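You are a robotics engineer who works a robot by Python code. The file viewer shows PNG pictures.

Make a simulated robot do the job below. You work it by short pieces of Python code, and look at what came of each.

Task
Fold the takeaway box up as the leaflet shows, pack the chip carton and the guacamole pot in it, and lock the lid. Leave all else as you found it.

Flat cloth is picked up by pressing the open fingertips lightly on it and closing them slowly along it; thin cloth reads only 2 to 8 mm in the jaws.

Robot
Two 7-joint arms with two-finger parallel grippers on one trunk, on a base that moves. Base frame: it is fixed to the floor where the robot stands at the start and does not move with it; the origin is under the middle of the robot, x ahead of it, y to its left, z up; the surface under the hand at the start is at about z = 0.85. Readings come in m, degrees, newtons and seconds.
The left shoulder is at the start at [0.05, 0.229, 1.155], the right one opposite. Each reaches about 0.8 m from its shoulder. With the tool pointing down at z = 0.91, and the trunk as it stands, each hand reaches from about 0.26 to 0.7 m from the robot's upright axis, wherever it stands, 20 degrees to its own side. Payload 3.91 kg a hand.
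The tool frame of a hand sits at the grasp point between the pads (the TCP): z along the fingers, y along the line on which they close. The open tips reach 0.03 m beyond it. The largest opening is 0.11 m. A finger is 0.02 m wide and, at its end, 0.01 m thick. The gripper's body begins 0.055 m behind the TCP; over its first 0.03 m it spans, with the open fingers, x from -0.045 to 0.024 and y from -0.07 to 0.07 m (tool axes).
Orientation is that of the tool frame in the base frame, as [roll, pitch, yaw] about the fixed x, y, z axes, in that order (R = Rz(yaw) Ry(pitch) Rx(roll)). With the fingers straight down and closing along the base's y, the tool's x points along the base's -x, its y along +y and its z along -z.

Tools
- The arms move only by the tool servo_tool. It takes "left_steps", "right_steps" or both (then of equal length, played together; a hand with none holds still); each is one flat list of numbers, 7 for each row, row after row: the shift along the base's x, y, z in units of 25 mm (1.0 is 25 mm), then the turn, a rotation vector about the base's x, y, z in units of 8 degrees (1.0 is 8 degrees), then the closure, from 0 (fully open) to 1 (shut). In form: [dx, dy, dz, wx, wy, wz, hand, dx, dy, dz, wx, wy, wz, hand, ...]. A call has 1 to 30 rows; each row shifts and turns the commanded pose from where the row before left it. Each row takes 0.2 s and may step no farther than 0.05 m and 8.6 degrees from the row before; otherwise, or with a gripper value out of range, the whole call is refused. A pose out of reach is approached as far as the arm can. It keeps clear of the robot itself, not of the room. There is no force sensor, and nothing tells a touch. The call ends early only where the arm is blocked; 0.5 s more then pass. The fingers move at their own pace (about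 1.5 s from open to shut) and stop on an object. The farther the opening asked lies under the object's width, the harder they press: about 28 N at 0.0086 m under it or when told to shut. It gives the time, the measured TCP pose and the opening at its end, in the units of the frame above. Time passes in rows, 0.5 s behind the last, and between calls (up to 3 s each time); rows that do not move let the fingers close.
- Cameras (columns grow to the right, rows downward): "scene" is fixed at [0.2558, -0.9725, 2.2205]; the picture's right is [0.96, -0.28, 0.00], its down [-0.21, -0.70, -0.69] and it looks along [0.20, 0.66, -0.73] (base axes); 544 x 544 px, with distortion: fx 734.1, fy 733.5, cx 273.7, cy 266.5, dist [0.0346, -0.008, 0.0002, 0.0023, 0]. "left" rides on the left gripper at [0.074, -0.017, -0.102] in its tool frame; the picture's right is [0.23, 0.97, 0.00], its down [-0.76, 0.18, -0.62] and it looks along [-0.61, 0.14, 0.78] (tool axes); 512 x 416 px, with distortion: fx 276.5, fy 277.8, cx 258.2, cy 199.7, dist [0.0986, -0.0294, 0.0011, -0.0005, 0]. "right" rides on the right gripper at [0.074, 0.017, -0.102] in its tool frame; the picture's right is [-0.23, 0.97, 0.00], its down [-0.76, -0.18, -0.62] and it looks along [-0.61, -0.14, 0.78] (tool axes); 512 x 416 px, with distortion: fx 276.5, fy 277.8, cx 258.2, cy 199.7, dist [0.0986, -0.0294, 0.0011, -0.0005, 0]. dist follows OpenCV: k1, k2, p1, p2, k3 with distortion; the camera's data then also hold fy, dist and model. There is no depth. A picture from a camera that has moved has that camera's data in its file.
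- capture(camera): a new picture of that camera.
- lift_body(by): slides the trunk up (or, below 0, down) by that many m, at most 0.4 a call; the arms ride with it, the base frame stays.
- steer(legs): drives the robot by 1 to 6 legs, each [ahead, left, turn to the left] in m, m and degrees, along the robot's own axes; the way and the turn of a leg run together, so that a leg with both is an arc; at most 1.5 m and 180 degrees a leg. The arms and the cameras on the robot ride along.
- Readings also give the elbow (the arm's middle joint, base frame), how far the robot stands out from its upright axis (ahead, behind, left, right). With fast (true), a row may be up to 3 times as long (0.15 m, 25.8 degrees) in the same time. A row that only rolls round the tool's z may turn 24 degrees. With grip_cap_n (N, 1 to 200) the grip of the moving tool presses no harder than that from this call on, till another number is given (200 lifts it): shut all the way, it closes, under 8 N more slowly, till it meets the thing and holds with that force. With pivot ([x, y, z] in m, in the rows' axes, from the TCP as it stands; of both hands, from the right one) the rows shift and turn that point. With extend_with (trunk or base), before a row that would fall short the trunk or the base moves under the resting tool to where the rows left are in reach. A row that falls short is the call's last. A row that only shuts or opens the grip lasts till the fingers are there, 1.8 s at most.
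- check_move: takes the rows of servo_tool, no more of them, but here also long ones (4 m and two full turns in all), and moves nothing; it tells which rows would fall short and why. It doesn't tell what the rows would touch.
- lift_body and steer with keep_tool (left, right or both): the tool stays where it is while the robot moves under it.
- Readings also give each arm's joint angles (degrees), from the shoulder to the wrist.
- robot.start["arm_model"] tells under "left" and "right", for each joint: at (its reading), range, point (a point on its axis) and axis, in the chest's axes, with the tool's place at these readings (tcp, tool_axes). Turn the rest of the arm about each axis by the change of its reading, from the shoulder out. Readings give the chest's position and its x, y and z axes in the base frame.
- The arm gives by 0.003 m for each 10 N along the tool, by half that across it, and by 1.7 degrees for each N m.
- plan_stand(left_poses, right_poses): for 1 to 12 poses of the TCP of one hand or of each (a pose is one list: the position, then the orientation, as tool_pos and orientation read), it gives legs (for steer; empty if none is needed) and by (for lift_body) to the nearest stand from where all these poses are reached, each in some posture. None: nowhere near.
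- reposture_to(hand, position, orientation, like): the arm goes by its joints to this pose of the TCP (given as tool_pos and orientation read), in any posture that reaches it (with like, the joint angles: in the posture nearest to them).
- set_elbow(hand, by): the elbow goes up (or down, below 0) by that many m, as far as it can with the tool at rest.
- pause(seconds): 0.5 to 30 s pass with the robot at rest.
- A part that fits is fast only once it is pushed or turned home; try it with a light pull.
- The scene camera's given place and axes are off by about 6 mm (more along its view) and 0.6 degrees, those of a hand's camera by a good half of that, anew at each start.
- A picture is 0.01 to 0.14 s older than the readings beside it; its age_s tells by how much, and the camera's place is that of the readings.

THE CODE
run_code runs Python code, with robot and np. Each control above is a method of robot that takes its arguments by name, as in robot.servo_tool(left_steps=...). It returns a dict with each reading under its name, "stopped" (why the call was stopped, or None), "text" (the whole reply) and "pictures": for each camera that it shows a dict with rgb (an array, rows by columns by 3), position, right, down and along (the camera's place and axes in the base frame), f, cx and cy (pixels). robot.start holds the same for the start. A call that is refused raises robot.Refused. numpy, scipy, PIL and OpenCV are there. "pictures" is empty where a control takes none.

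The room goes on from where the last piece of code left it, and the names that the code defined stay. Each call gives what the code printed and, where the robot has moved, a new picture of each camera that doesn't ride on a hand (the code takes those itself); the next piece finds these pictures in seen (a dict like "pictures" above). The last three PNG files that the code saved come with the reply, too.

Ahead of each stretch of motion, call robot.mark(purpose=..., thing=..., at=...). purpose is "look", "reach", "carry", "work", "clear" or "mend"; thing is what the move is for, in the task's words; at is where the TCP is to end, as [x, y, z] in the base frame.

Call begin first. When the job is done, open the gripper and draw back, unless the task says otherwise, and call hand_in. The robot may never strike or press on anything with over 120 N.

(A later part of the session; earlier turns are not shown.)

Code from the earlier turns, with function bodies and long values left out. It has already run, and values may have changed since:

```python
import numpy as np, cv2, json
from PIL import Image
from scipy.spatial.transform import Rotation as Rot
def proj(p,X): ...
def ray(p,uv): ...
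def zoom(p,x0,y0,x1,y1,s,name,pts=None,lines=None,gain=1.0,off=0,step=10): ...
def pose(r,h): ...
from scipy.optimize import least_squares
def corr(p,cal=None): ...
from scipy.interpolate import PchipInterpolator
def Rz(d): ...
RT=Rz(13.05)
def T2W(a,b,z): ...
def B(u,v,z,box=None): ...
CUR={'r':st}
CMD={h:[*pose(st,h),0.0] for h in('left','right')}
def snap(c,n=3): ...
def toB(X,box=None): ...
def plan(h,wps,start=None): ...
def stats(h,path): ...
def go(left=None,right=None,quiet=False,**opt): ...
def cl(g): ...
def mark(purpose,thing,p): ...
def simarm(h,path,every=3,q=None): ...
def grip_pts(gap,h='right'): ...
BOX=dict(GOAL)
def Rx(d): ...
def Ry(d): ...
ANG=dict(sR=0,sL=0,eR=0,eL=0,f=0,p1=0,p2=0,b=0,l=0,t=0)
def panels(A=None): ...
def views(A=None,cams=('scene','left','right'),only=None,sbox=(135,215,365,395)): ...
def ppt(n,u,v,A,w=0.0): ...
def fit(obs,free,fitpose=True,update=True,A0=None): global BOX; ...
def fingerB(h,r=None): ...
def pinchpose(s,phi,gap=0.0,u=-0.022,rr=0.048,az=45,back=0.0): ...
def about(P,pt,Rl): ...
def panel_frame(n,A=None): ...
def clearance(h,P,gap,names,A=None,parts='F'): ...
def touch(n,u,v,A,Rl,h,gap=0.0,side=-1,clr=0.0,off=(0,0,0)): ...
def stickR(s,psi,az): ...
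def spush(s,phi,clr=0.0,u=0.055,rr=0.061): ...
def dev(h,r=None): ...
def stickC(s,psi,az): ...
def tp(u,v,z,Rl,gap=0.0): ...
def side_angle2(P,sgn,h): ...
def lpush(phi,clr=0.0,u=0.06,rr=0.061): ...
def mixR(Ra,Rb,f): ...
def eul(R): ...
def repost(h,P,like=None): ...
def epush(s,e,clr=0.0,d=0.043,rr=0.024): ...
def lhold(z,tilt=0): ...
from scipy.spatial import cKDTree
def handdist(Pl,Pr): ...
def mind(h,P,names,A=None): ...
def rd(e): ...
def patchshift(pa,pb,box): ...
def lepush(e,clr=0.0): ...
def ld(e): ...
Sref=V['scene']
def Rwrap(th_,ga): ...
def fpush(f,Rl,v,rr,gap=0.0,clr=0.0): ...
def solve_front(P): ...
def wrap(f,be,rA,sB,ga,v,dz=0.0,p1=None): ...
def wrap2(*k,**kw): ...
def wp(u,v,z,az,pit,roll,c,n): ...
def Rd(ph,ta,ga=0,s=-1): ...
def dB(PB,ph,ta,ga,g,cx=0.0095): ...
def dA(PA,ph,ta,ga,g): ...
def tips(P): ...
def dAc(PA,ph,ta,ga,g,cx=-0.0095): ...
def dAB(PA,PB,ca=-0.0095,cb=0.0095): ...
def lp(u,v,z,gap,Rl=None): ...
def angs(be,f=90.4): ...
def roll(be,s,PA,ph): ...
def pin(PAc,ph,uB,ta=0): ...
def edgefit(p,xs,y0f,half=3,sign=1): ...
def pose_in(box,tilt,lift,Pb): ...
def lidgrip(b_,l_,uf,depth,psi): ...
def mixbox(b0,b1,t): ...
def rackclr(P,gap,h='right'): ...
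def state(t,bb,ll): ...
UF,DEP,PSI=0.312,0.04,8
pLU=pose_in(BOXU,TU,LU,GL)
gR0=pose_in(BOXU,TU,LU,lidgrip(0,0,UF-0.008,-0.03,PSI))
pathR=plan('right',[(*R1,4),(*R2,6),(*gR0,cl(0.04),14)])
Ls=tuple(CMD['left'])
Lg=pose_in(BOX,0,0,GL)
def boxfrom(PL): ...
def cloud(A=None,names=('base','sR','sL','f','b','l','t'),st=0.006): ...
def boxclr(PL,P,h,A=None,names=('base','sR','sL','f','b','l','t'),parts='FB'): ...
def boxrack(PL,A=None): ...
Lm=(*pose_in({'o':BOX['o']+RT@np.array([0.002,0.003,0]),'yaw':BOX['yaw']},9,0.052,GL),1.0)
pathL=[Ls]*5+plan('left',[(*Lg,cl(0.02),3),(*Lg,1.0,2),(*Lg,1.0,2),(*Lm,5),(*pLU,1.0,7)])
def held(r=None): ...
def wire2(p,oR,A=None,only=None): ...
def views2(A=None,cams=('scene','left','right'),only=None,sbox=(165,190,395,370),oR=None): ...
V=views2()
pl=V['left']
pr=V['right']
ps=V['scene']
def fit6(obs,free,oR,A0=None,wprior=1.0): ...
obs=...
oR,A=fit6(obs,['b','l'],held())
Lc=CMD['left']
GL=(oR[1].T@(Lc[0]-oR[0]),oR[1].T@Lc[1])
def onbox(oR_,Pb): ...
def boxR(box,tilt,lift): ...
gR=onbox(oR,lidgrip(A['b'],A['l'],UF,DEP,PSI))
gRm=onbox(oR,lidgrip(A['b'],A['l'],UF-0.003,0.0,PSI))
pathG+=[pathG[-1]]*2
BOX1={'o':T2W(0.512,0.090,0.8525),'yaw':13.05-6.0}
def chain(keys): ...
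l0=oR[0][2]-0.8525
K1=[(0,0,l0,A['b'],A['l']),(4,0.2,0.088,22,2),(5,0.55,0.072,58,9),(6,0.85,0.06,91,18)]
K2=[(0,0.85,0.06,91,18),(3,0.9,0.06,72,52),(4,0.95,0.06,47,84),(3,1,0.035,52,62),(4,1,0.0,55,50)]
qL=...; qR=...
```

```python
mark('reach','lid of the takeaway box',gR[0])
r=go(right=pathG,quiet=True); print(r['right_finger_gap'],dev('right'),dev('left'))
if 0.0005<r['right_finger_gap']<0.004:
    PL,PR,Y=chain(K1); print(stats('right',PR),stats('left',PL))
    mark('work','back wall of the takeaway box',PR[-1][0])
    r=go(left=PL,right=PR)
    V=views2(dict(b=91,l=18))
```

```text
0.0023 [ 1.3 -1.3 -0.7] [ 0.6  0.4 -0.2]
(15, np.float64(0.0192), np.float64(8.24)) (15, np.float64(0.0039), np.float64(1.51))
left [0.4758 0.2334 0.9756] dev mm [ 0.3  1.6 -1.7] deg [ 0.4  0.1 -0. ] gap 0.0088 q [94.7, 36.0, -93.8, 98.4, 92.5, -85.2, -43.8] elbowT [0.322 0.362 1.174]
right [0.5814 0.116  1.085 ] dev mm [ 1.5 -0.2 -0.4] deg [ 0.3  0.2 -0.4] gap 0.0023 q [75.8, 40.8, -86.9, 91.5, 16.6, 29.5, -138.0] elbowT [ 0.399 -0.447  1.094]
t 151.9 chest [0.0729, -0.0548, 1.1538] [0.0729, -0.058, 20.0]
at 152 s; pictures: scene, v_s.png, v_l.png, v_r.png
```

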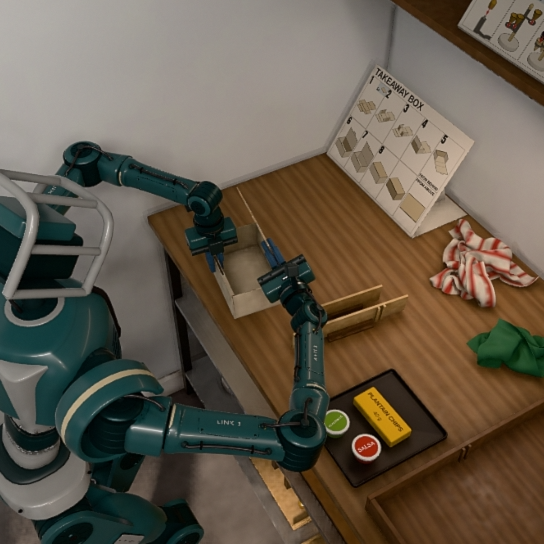

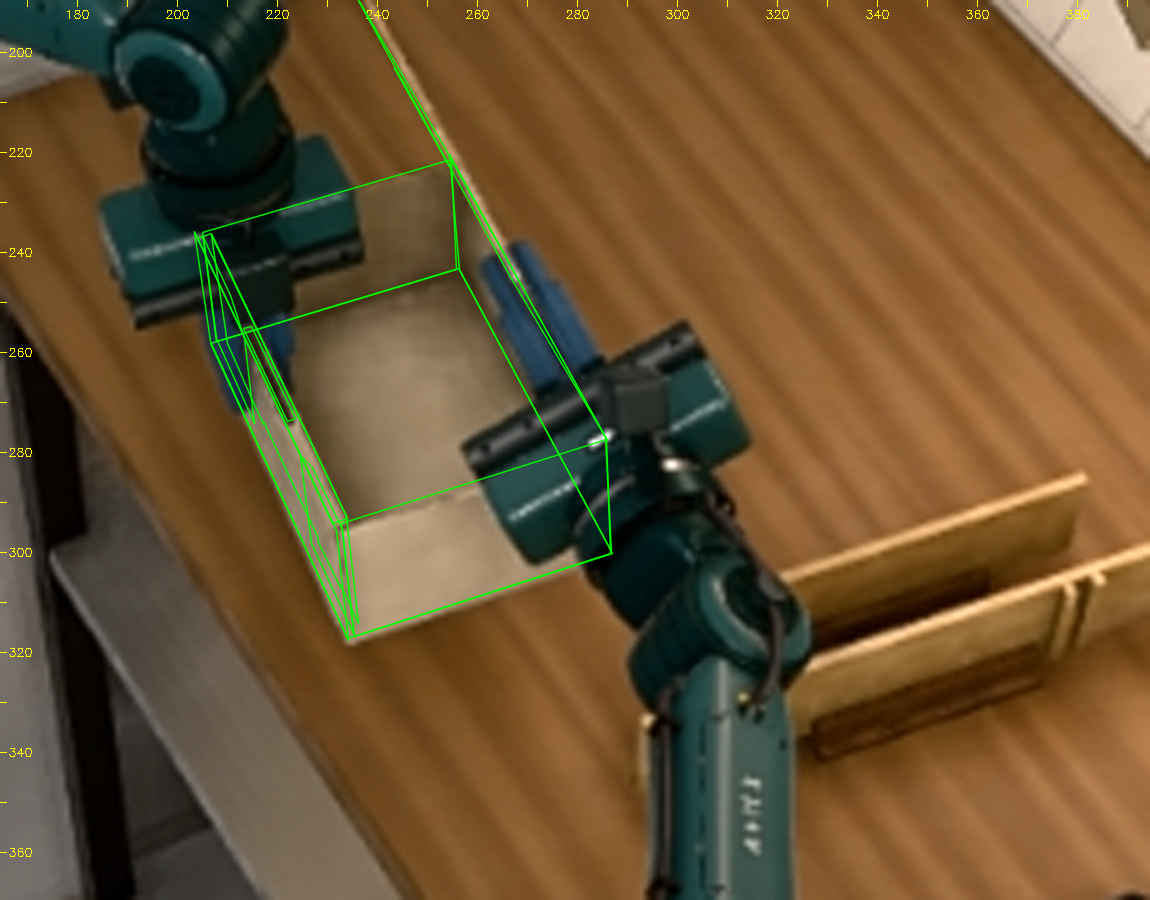

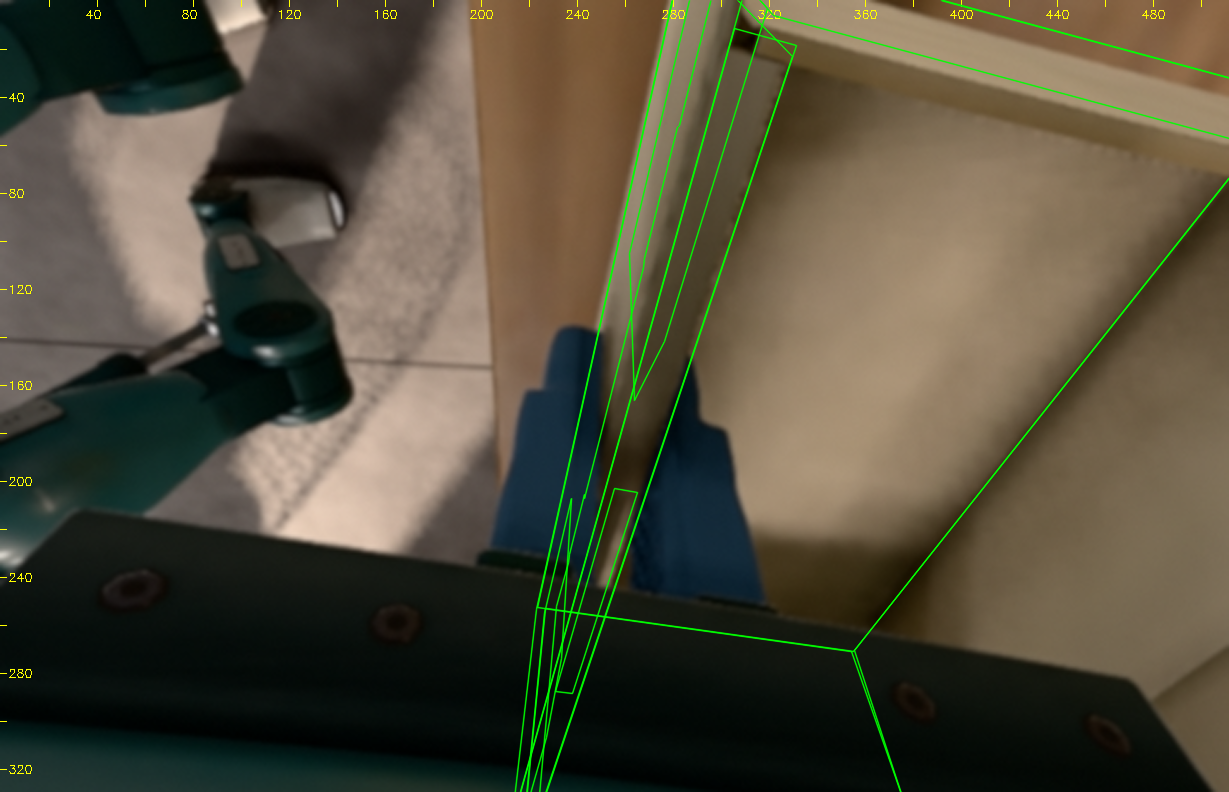

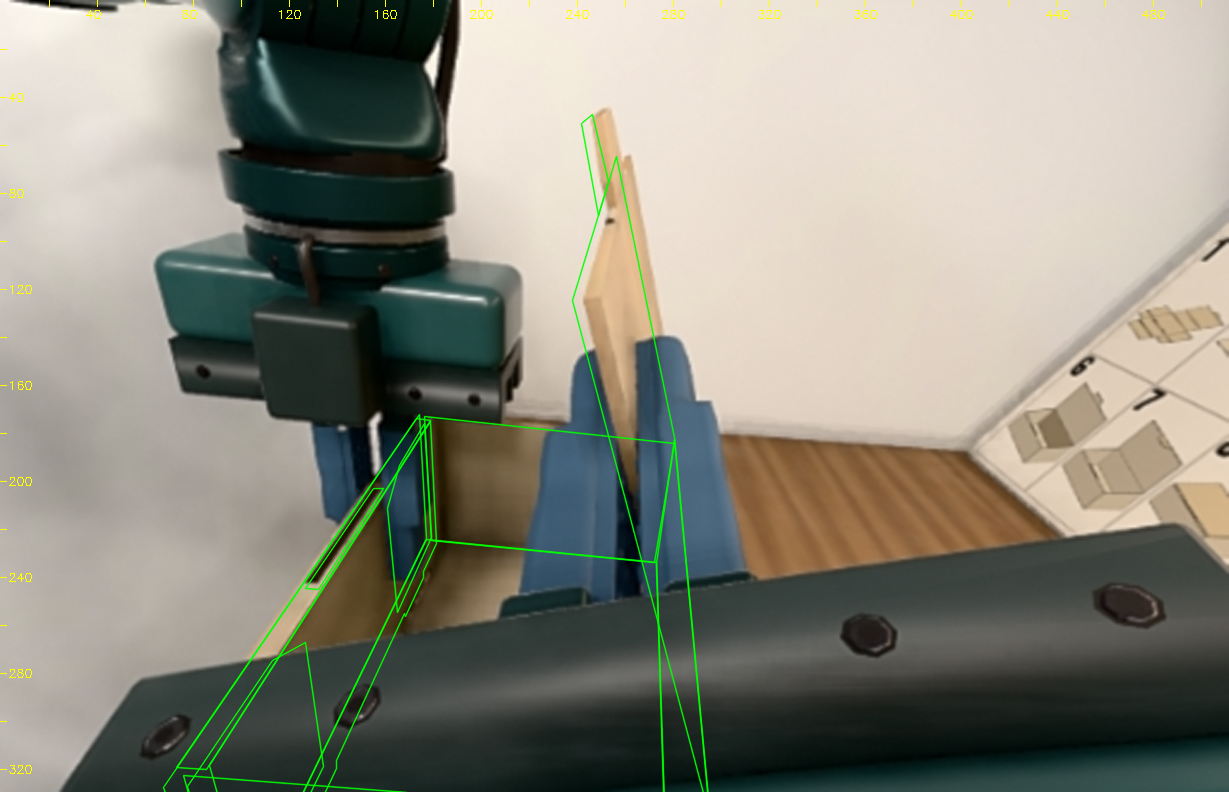

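```python
K2=[(0,0.85,0.06,91,18),(3,0.9,0.06,72,46),(4,0.95,0.06,46,83),(3,1,0.036,51,63),(4,1,0.0,55,50)]
PL,PR,Y=chain(K2); print(stats('right',PR),stats('left',PL),min(boxclr(a,a,'left',dict(b=y[2],l=y[3]),('l','t'),'B') for a,y in zip(PL,Y)))
mark('work','back wall and lid of the takeaway box',PR[-1][0])
r=go(left=PL,right=PR)
BOX={'o':BOX1['o'].copy(),'yaw':BOX1['yaw']}; ANG.update(b=55,l=50)
V=views(sbox=(165,190,395,370))
```

```text
(14, np.float64(0.0114), np.float64(6.8)) (14, np.float64(0.01), np.float64(0.42)) 0.023
left [0.477  0.2358 0.9191] dev mm [0.7 1.5 1.9] deg [-0.3  0.2 -0.2] gap 0.0088 q [88.9, 35.2, -97.0, 95.6, 89.4, -80.3, -43.3] elbowT [0.323 0.358 1.149]
right [0.6444 0.1301 1.0098] dev mm [ 1.8 -0.1  0.4] deg [ 0.2 -0.3 -0.3] gap 0.0023 q [70.9, 28.3, -89.2, 62.4, 13.8, 48.7, -133.4] elbowT [ 0.416 -0.387  1.065]
t 155.0 chest [0.0732, -0.0553, 1.1568] [0.073, -0.0579, 20.0]
at 155 s; pictures: scene, v_s.png, v_l.png, v_r.png
```

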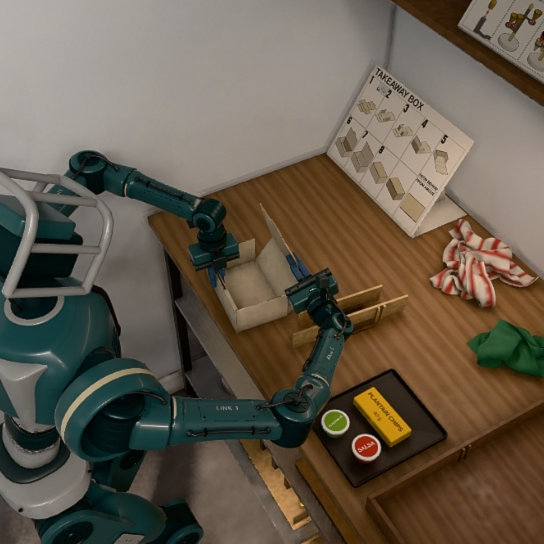

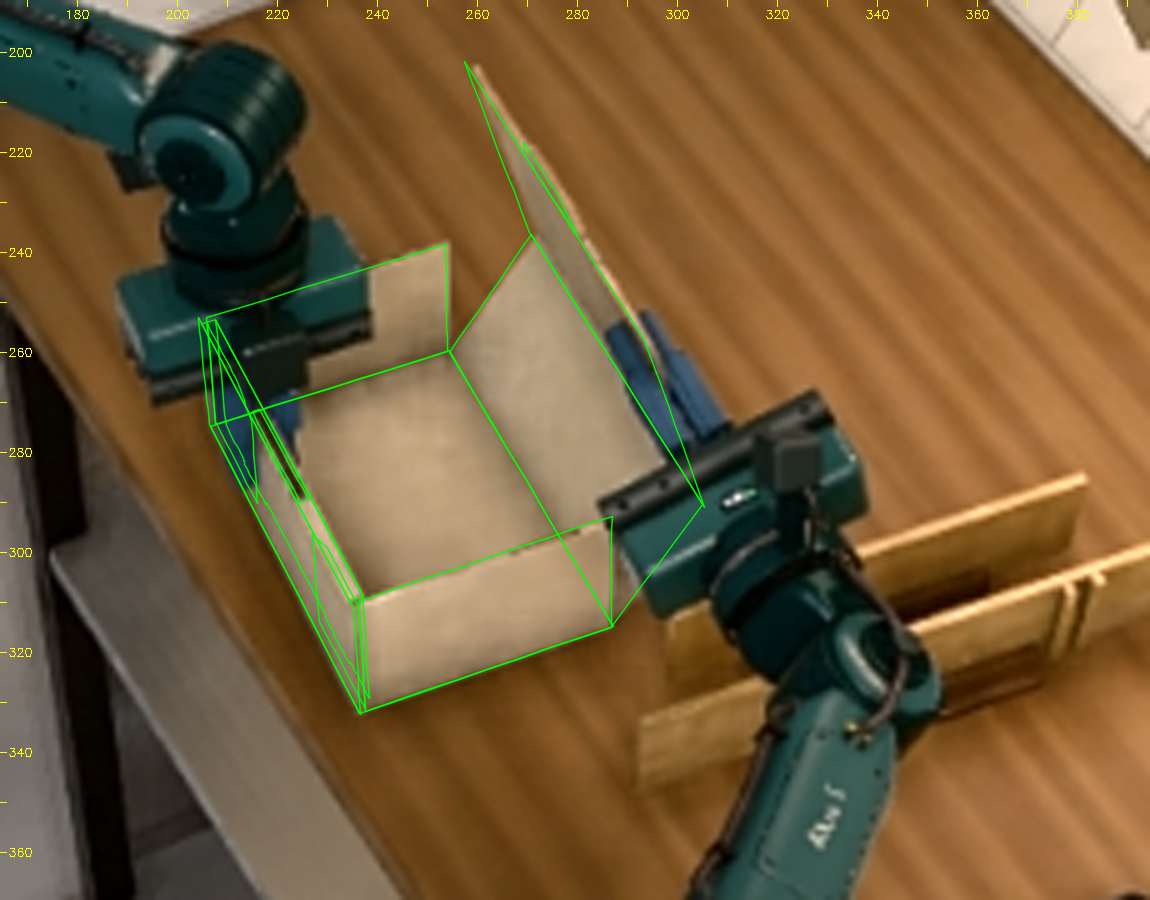

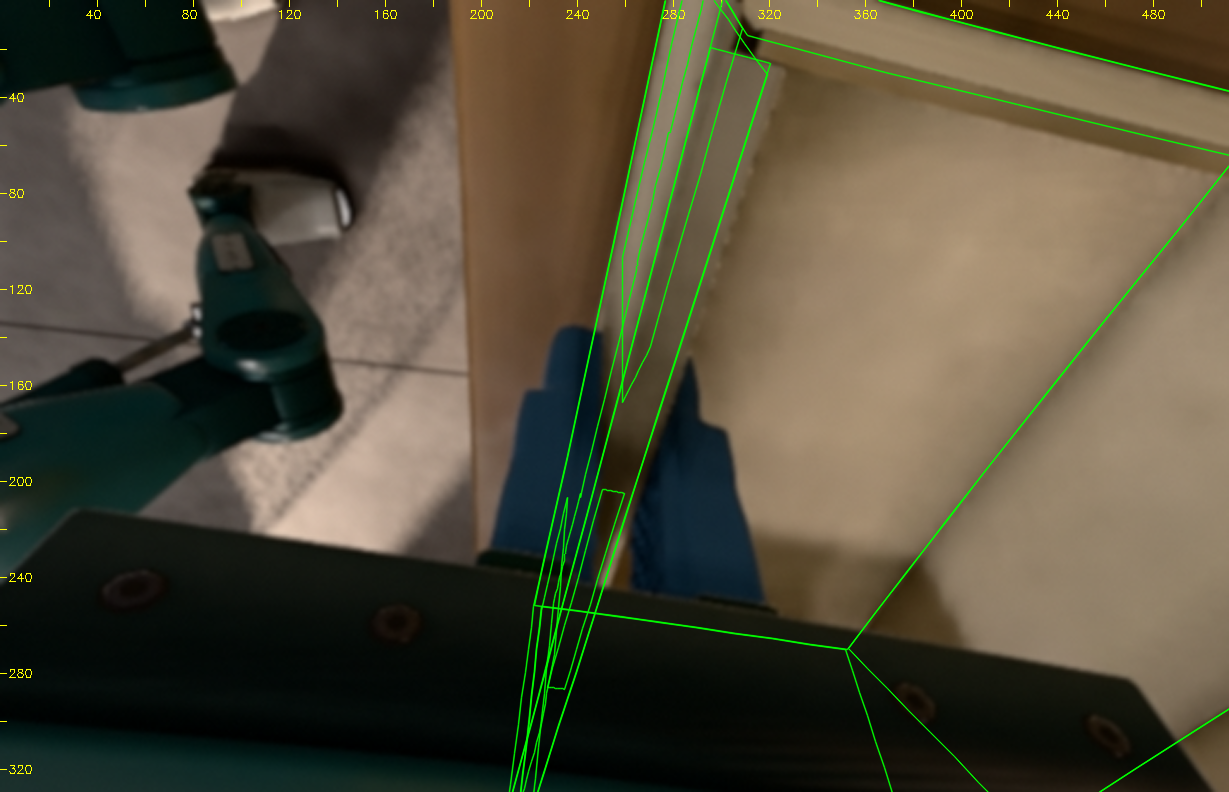

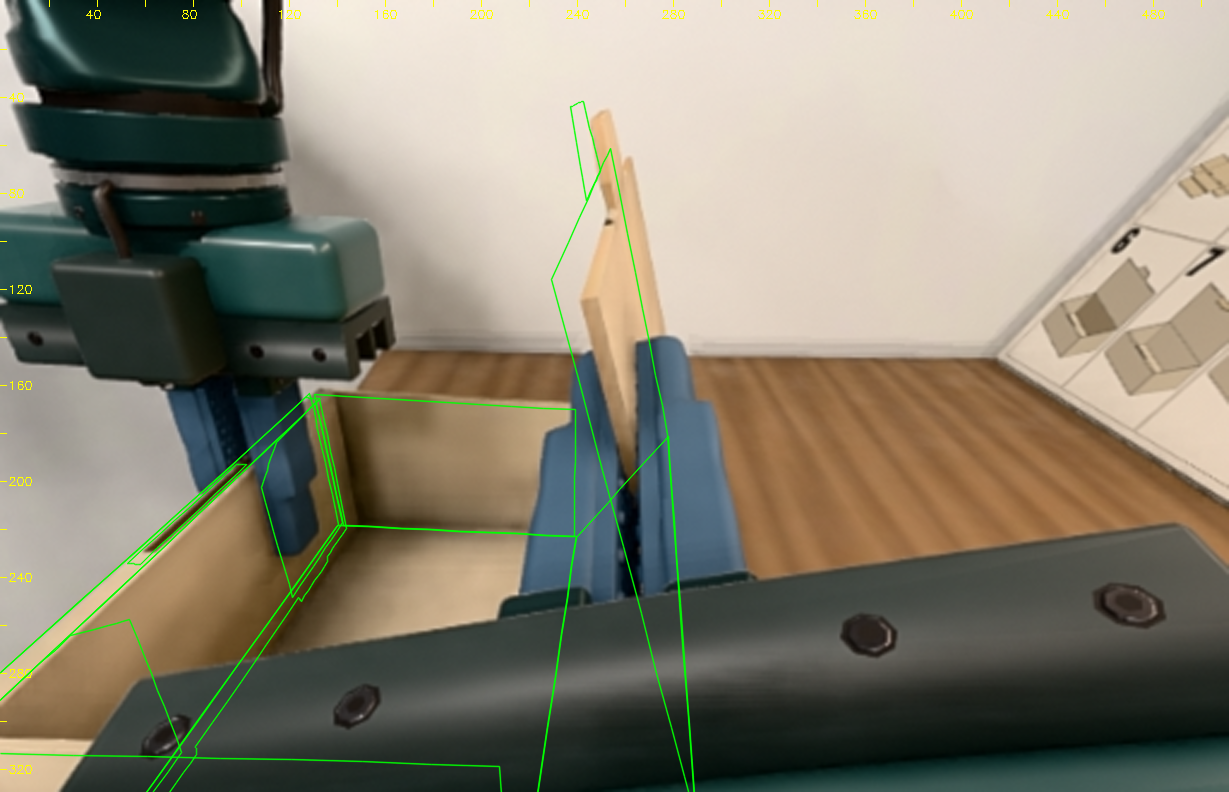

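```python
pr=snap('right',8); ps=snap('scene',8); pl=V['left']
zoom(pr,225,35,295,135,11,'z1.png',gain=1.6,off=80)
zoom(pr,40,180,170,290,8,'z2.png',gain=1.5)
zoom(ps,245,195,310,270,14,'z3.png',gain=1.3)
```

```text
at 155 s; pictures: z1.png, z2.png, z3.png
```

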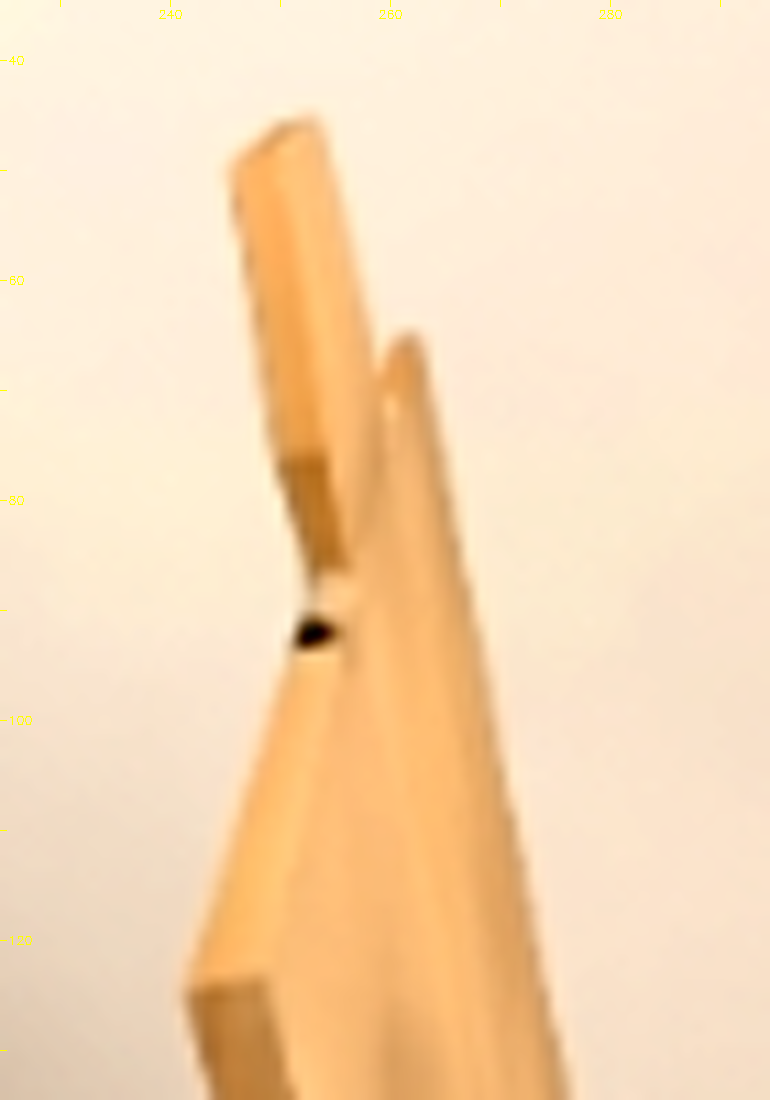

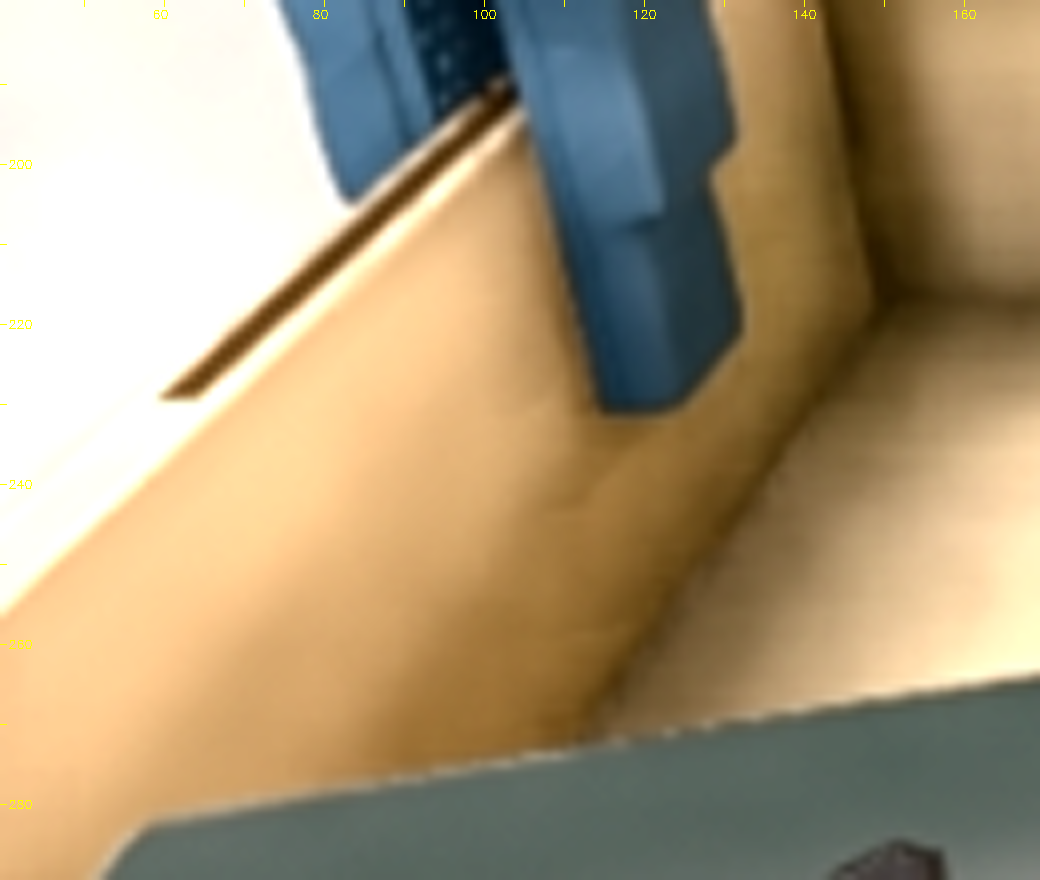

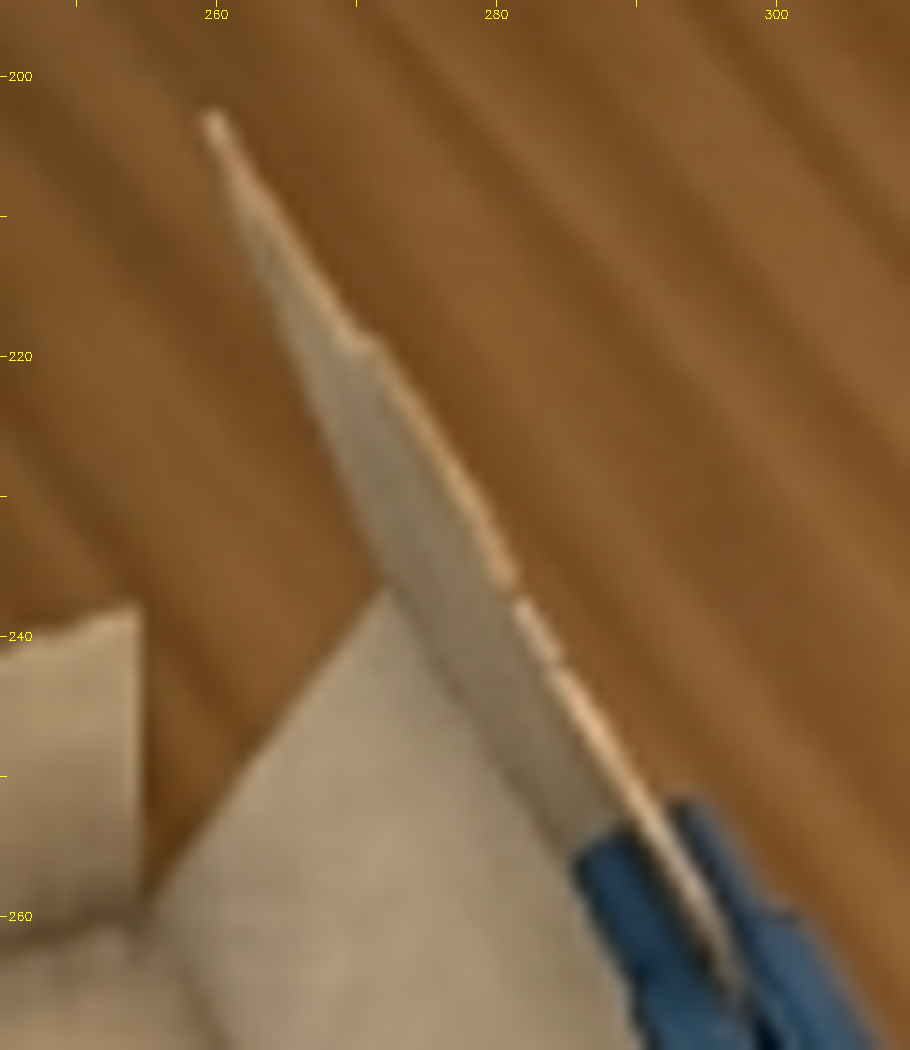

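```python
pR,RR=pose(r,'right'); c=corr(pr)
def onplane(c,uv,o,n):
    d=ray(c,uv); t=((o-c['position'])@n)/(d@n); return c['position']+d*t[:,None]
pts=[(245.3,124.3),(253,94),(253,92),(254.5,90),(254.5,86.5),(252,76),(247.7,49),(251.5,46),(261.5,65.3)]
X=onplane(c,pts,pR,RR[:,1]); Xt=(X-pR)@RR; print(Xt.round(4))
s_,c_=np.sin(np.radians(PSI)),np.cos(np.radians(PSI))
print('flat u,v',np.c_[UF+Xt[:,0]*c_+(Xt[:,2]-0.03)*s_,-0.103+DEP-Xt[:,0]*s_+(Xt[:,2]-0.03)*c_].round(4))
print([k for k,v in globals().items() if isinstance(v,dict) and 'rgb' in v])
```

```text
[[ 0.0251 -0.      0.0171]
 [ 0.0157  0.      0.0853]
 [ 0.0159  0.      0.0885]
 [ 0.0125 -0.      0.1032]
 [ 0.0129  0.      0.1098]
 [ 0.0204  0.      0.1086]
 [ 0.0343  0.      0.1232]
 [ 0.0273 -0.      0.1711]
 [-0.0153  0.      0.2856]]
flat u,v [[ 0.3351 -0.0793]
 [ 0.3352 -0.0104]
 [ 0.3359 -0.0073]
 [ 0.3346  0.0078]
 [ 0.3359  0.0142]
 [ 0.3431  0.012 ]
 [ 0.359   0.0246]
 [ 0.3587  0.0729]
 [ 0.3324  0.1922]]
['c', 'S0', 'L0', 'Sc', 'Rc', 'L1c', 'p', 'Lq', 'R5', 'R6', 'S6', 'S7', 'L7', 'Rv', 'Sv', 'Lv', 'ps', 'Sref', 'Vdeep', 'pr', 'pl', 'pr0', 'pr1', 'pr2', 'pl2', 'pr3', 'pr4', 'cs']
at 155 s; pictures: none, as the robot has not moved
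```

```python
def fl(x):
    n=RR@np.array([0,np.cos(x[1]),np.sin(x[1])]); X=onplane(c,pts,pR+RR[:,1]*x[0],n); Xt=(X-pR)@RR
    return np.c_[UF+Xt[:,0]*c_+(Xt[:,2]-0.03)*s_,-0.103+DEP-Xt[:,0]*s_+(Xt[:,2]-0.03)*c_]
s=least_squares(lambda x:[fl(x)[0,1]+0.103,fl(x)[-1,1]-0.103],[0.002,0.0],x_scale=[.001,.01]); print(s.x,fl(s.x).round(4))
ims=[]
for k in ['L0','Rc','L1c','Lq','R5','R6','L7','Rv','Lv']:
    im=cv2.resize(globals()[k]['rgb'],(400,325)); cv2.putText(im,k,(5,20),0,0.7,(255,255,0),2); ims.append(im)
Image.fromarray(np.vstack([np.hstack(ims[i:i+3]) for i in (0,3,6)])).save('z1.png')
zoom(Sref,335,255,365,285,30,'z2.png',gain=1.2)
```

```text
[ 0.0034 -0.0029] [[ 0.3412 -0.103 ]
 [ 0.3416 -0.0491]
 [ 0.3421 -0.0467]
 [ 0.3411 -0.035 ]
 [ 0.3422 -0.0301]
 [ 0.3479 -0.0318]
 [ 0.3606 -0.0222]
 [ 0.3604  0.0145]
 [ 0.3402  0.103 ]]
at 155 s; pictures: z1.png, z2.png
```

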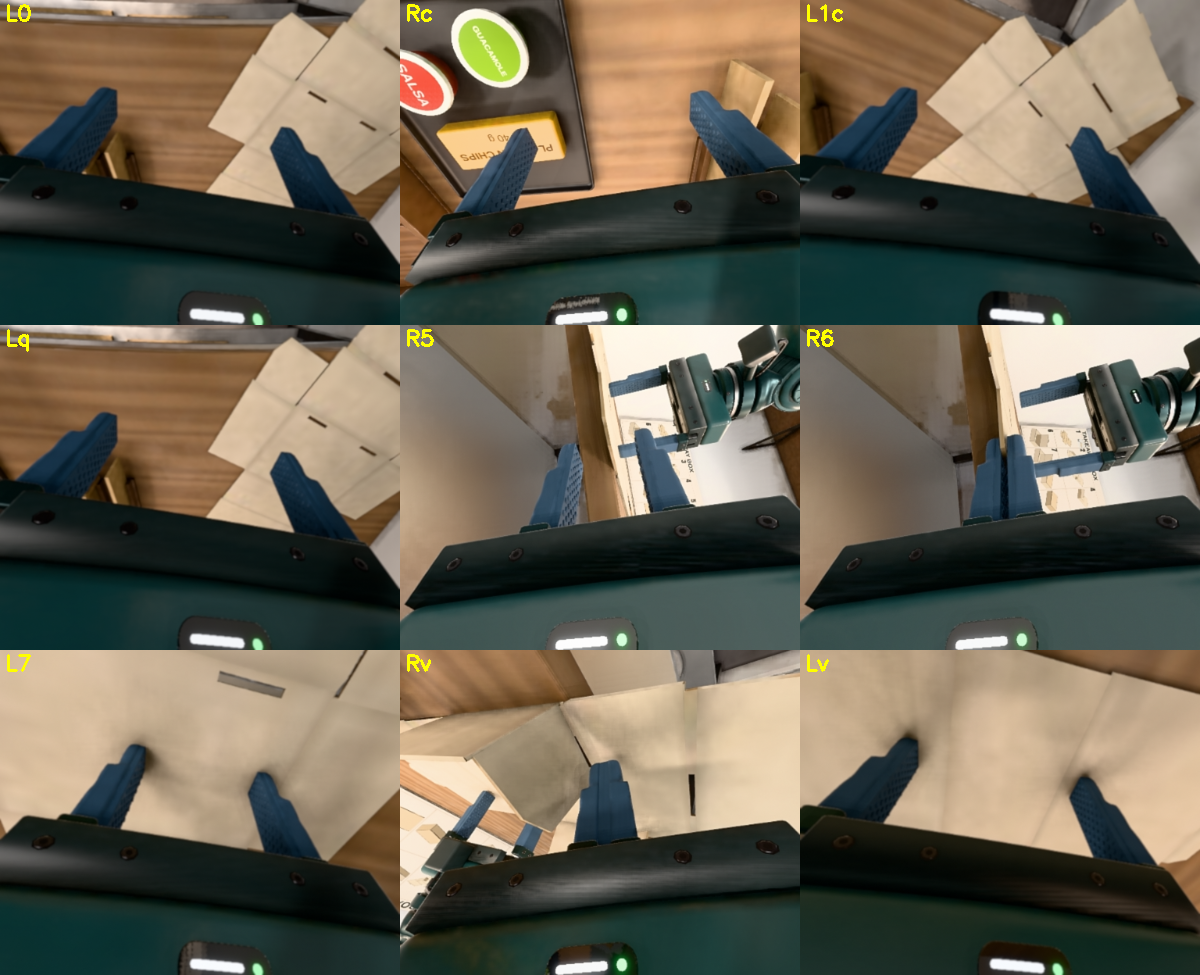

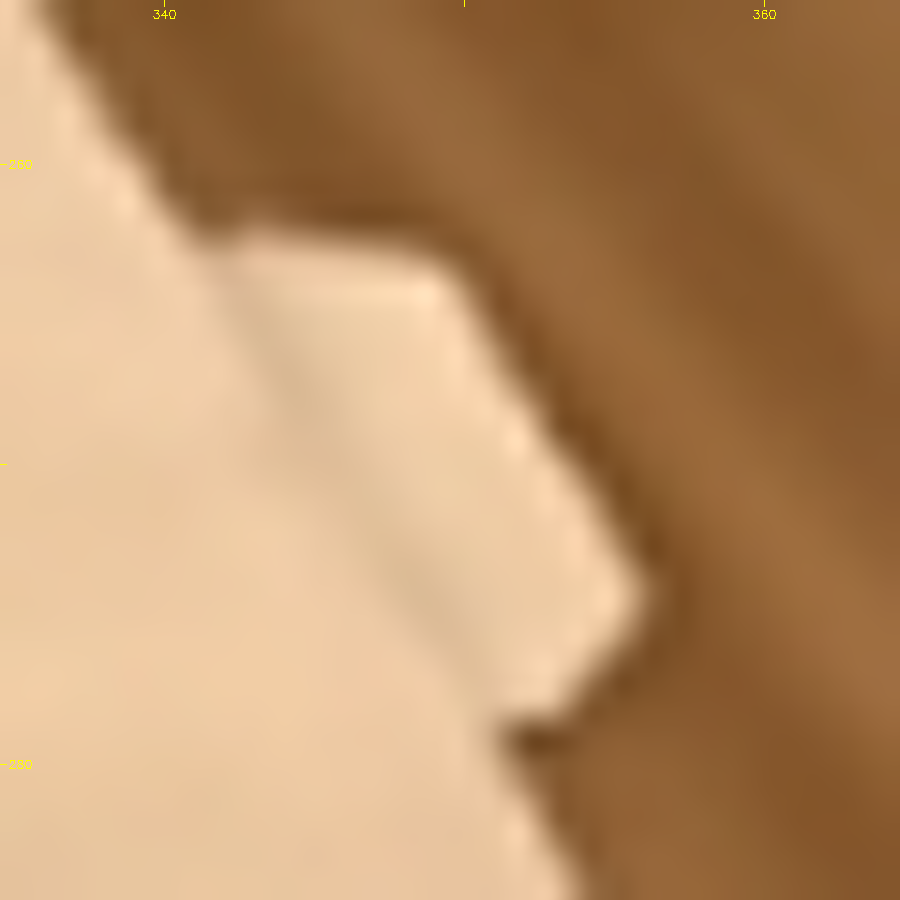

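```python
g=r['right_finger_gap']
Q=np.array([(0.01,g/2,0.03),(0.01,g/2+0.0095,0.03),(0.01,-g/2-0.0095,0.03),(0.01,g/2,-0.01),(0.01,-g/2,-0.01)])
q=proj(c,pR+Q@RR.T); print(q.round(1))
zoom(pr,215,110,315,260,7,'z1.png',gain=1.4,pts=q)
pL_,RL_=pose(r,'left'); g=r['left_finger_gap']; Q=np.array([(0.01,g/2,0.03),(0.01,g/2+0.0095,0.03),(0.01,-g/2-0.0095,0.03),(0.01,-g/2,0.03),(-0.01,g/2,0.03),(-0.01,g/2+0.0095,0.03)])
q2=proj(c,pL_+Q@RL_.T); zoom(pr,40,150,170,260,8,'z2.png',gain=1.2,pts=q2)
zoom(pl,200,120,320,250,8,'z3.png',gain=1.8,pts=proj(corr(pl),pL_+Q@RL_.T))
```

```text
[[255.9 141. ]
 [274.1 137.2]
 [233.9 145.6]
 [255.  187. ]
 [249.4 188. ]]
at 155 s; pictures: z1.png, z2.png, z3.png
```

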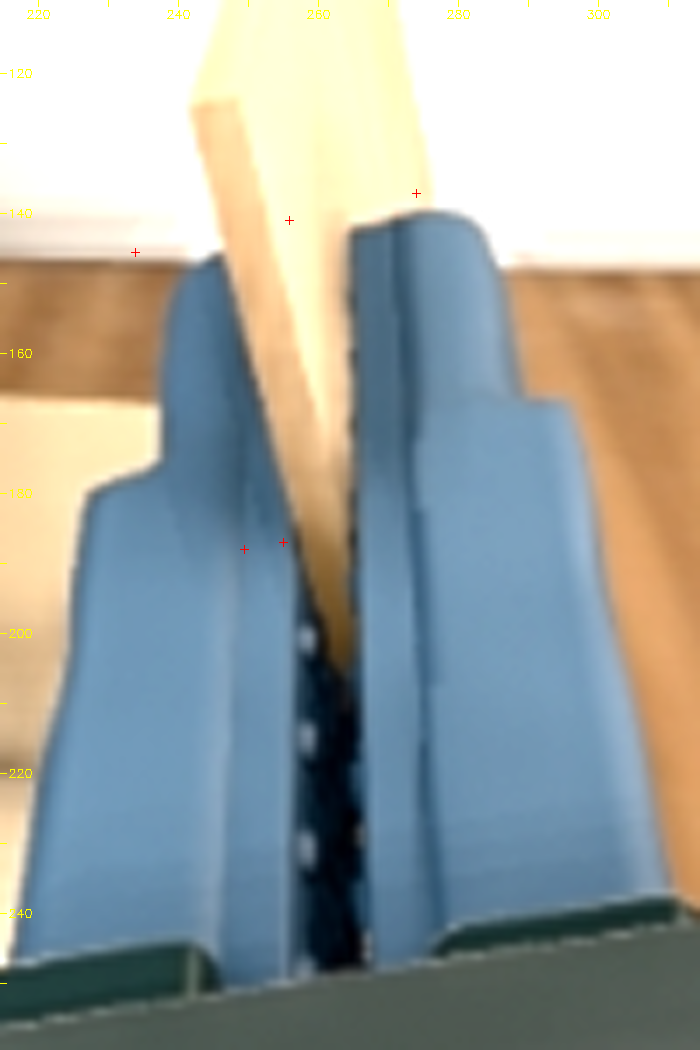

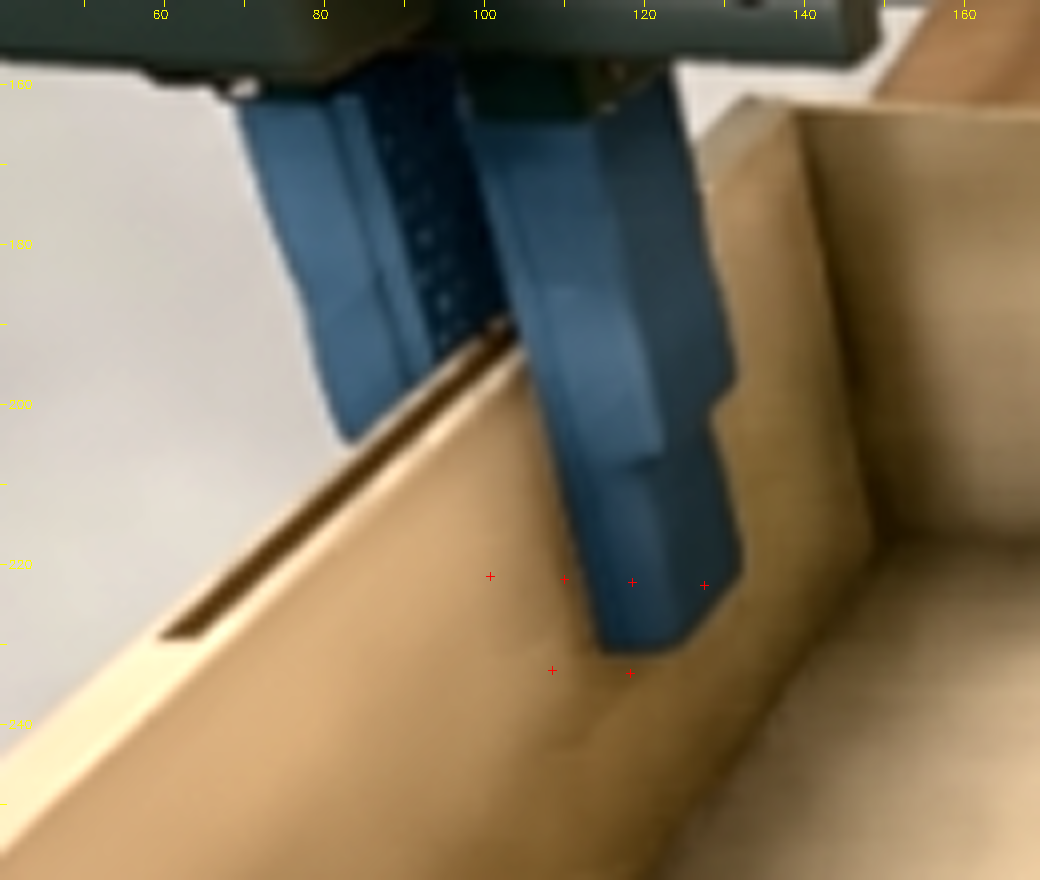

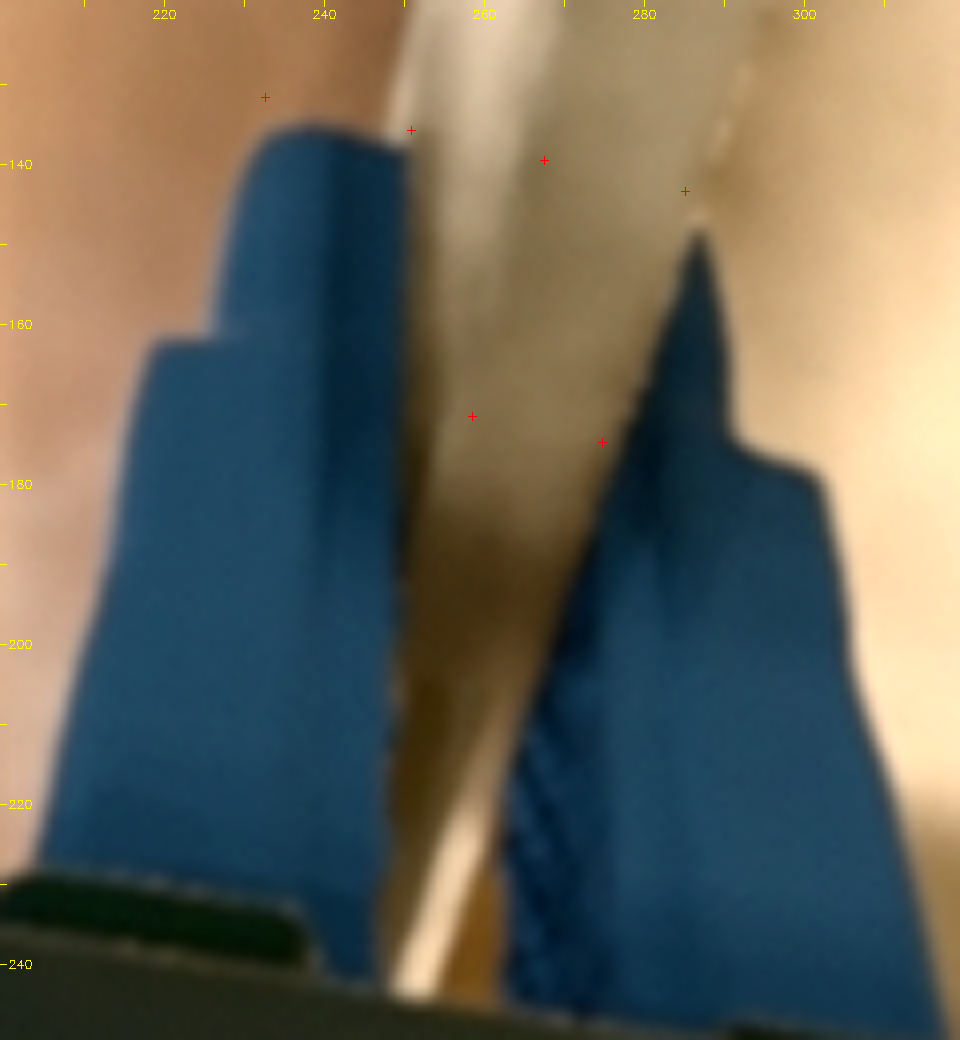

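```python
def lidframe(P):
    d=P[1]@np.array([c_,0,s_]); vv=P[1]@np.array([-s_,0,c_]); n=np.cross(d,vv); tip=P[0]+0.03*P[1][:,2]
    return tip+d*(0.3412-UF)+vv*(0.103-DEP),d,vv,n
H,d_,v_,n_=lidframe(pose(r,'right')); print(toB(H),Rz(BOX['yaw']).T@d_,Rz(BOX['yaw']).T@v_,Rz(BOX['yaw']).T@n_)
print(proj(corr(ps),np.array([H+0.103*v_,H-0.103*v_])).round(1),'seen (259.8,202.8)')
RT_=np.c_[v_,-n_,-d_]; print(np.linalg.det(RT_))
def tg(Nb,Dt,gap,vv=0.0):
    """left pose: front finger's inner face Nb in front of the lid's plane, tips Dt above the tongue's crease"""
    tip=H+n_*(Nb-gap/2)+d_*Dt+v_*vv; return tip+0.03*d_,RT_,cl(gap)
T0=lp(0.004,0.031,0.040,0.026); T1=lp(0.018,0.026,0.105,0.024)
T2=tg(0.06,0.012,0.02,0.008); T3=tg(0.005,0.036,0.02); T4=tg(-0.018,0.026,0.02); T5=tg(-0.017,0.009,0.02)
pathL=plan('left',[(*T0,2),(*T1,4),(*T2,5),(*T3,3),(*T4,2),(*T5,2)]); print(stats('left',pathL)); simarm('left',pathL,every=3)
Ls=tuple(CMD['left']); print([boxclr(Ls,P,'left',dict(b=54.5,l=49.5),('l','t')) for P in pathL],[round(float(handdist(P,CMD['right'])),3) for P in pathL])
for i,P in enumerate(pathL):
    cam={'position':P[0]+P[1]@np.array([.074,-.017,-.102])}; x=(H+0.01*d_-cam['position'])@P[1]; X=np.array([[.23,.97,0],[-.76,.18,-.62],[-.61,.14,.78]])@x; print(i,(258+276*X[0]/X[2]).round(),(200+276*X[1]/X[2]).round(),x.round(3))
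```

```text
[[ 0.1474 -0.0003  0.1897]] [-0.2643 -0.0007  0.9645] [0.0054 1.     0.0022] [-0.9644  0.0058 -0.2643]
[[258.8 202.4]
 [294.5 258.4]] seen (259.8,202.8)
0.9999999999999998
(18, np.float64(0.0237), np.float64(4.54))
2 [ 91.  33. -97.  94.  90. -83. -42.] err 0.000 0.0 elb [0.33  0.349 1.157] wr [0.521 0.12  1.122]
5 [ 96.  31. -94.  91.  95. -89. -43.] err 0.000 0.0 elb [0.334 0.34  1.182] wr [0.533 0.114 1.177]
8 [100.  29. -92.  89.  91. -87. -44.] err 0.000 0.0 elb [0.339 0.329 1.205] wr [0.536 0.103 1.225]
11 [103.  22. -90.  77.  90. -86. -49.] err 0.000 0.0 elb [0.353 0.297 1.224] wr [0.566 0.089 1.269]
14 [104.  13. -89.  58.  91. -88. -58.] err 0.000 0.0 elb [0.37  0.248 1.231] wr [0.611 0.079 1.289]
17 [102.  11. -90.  54.  90. -86. -60.] err 0.000 0.0 elb [0.375 0.238 1.221] wr [0.624 0.078 1.27 ]
[0.076, 0.073, 0.069, 0.063, 0.06, 0.055, 0.048, 0.043, 0.049, 0.045, 0.031, 0.012, 0.011, 0.015, 0.009, 0.009, 0.008, 0.007] [0.087, 0.084, 0.082, 0.079, 0.075, 0.073, 0.075, 0.082, 0.093, 0.079, 0.072, 0.073, 0.077, 0.077, 0.074, 0.07, 0.065, 0.061]
0 815.0 745.0 [-0.107  0.16  -0.029]
1 805.0 732.0 [-0.105  0.158 -0.027]
2 746.0 657.0 [-0.105  0.156 -0.018]
3 667.0 551.0 [-0.104  0.153 -0.001]
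4 598.0 461.0 [-0.102  0.149  0.019]
5 548.0 396.0 [-0.1    0.144  0.038]
6 504.0 341.0 [-0.098  0.137  0.058]
7 456.0 286.0 [-0.094  0.125  0.082]
8 411.0 242.0 [-0.09   0.107  0.104]
9 370.0 209.0 [-0.085  0.087  0.122]
10 336.0 185.0 [-0.082  0.067  0.134]
11 304.0 165.0 [-0.079  0.048  0.145]
12 274.0 146.0 [-0.076  0.028  0.156]
13 249.0 136.0 [-0.074  0.012  0.158]
14 226.0 134.0 [-0.074 -0.002  0.153]
15 210.0 135.0 [-0.074 -0.011  0.148]
16 208.0 142.0 [-0.074 -0.011  0.139]
17 207.0 149.0 [-0.074 -0.01   0.131]
at 155 s; pictures: none, as the robot has not moved
```

```python
Lo=(Ls[0]+[0,0,0.001],Ls[1],cl(0.022))
pathL=[Lo]+plan('left',[(*T0,2),(*T1,3),(*T2,5),(*T3,3),(*T4,2),(*T5,2)],start=Lo); print(stats('left',pathL))
mark('reach','tongue of the takeaway box',T5[0])
r=go(left=pathL)
ANG.update(b=54.5,l=50.5)
V=views(sbox=(165,160,395,340))
H2=lidframe(pose(r,'right'))[0]; print((H2-H)*1000)
```

```text
(18, np.float64(0.0268), np.float64(4.54))
left [0.6425 0.2223 1.0872] dev mm [ 2.1 -0.5  0.3] deg [-0.   0.1  0.2] gap 0.0202 q [101.8, 10.5, -89.2, 53.2, 89.9, -86.1, -60.2] elbowT [0.377 0.235 1.22 ]
right [0.6433 0.1289 1.008 ] dev mm [ 0.7 -1.3 -1.4] deg [ 0.6 -0.1  0.3] gap 0.0023 q [70.8, 28.2, -89.2, 61.9, 13.8, 49.6, -133.2] elbowT [ 0.416 -0.385  1.065]
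t 159.0 chest [0.0739, -0.0551, 1.1562] [0.0729, -0.058, 20.0]
[-1.8987 -1.6235 -1.1145]
at 159 s; pictures: scene, v_s.png, v_l.png, v_r.png
```

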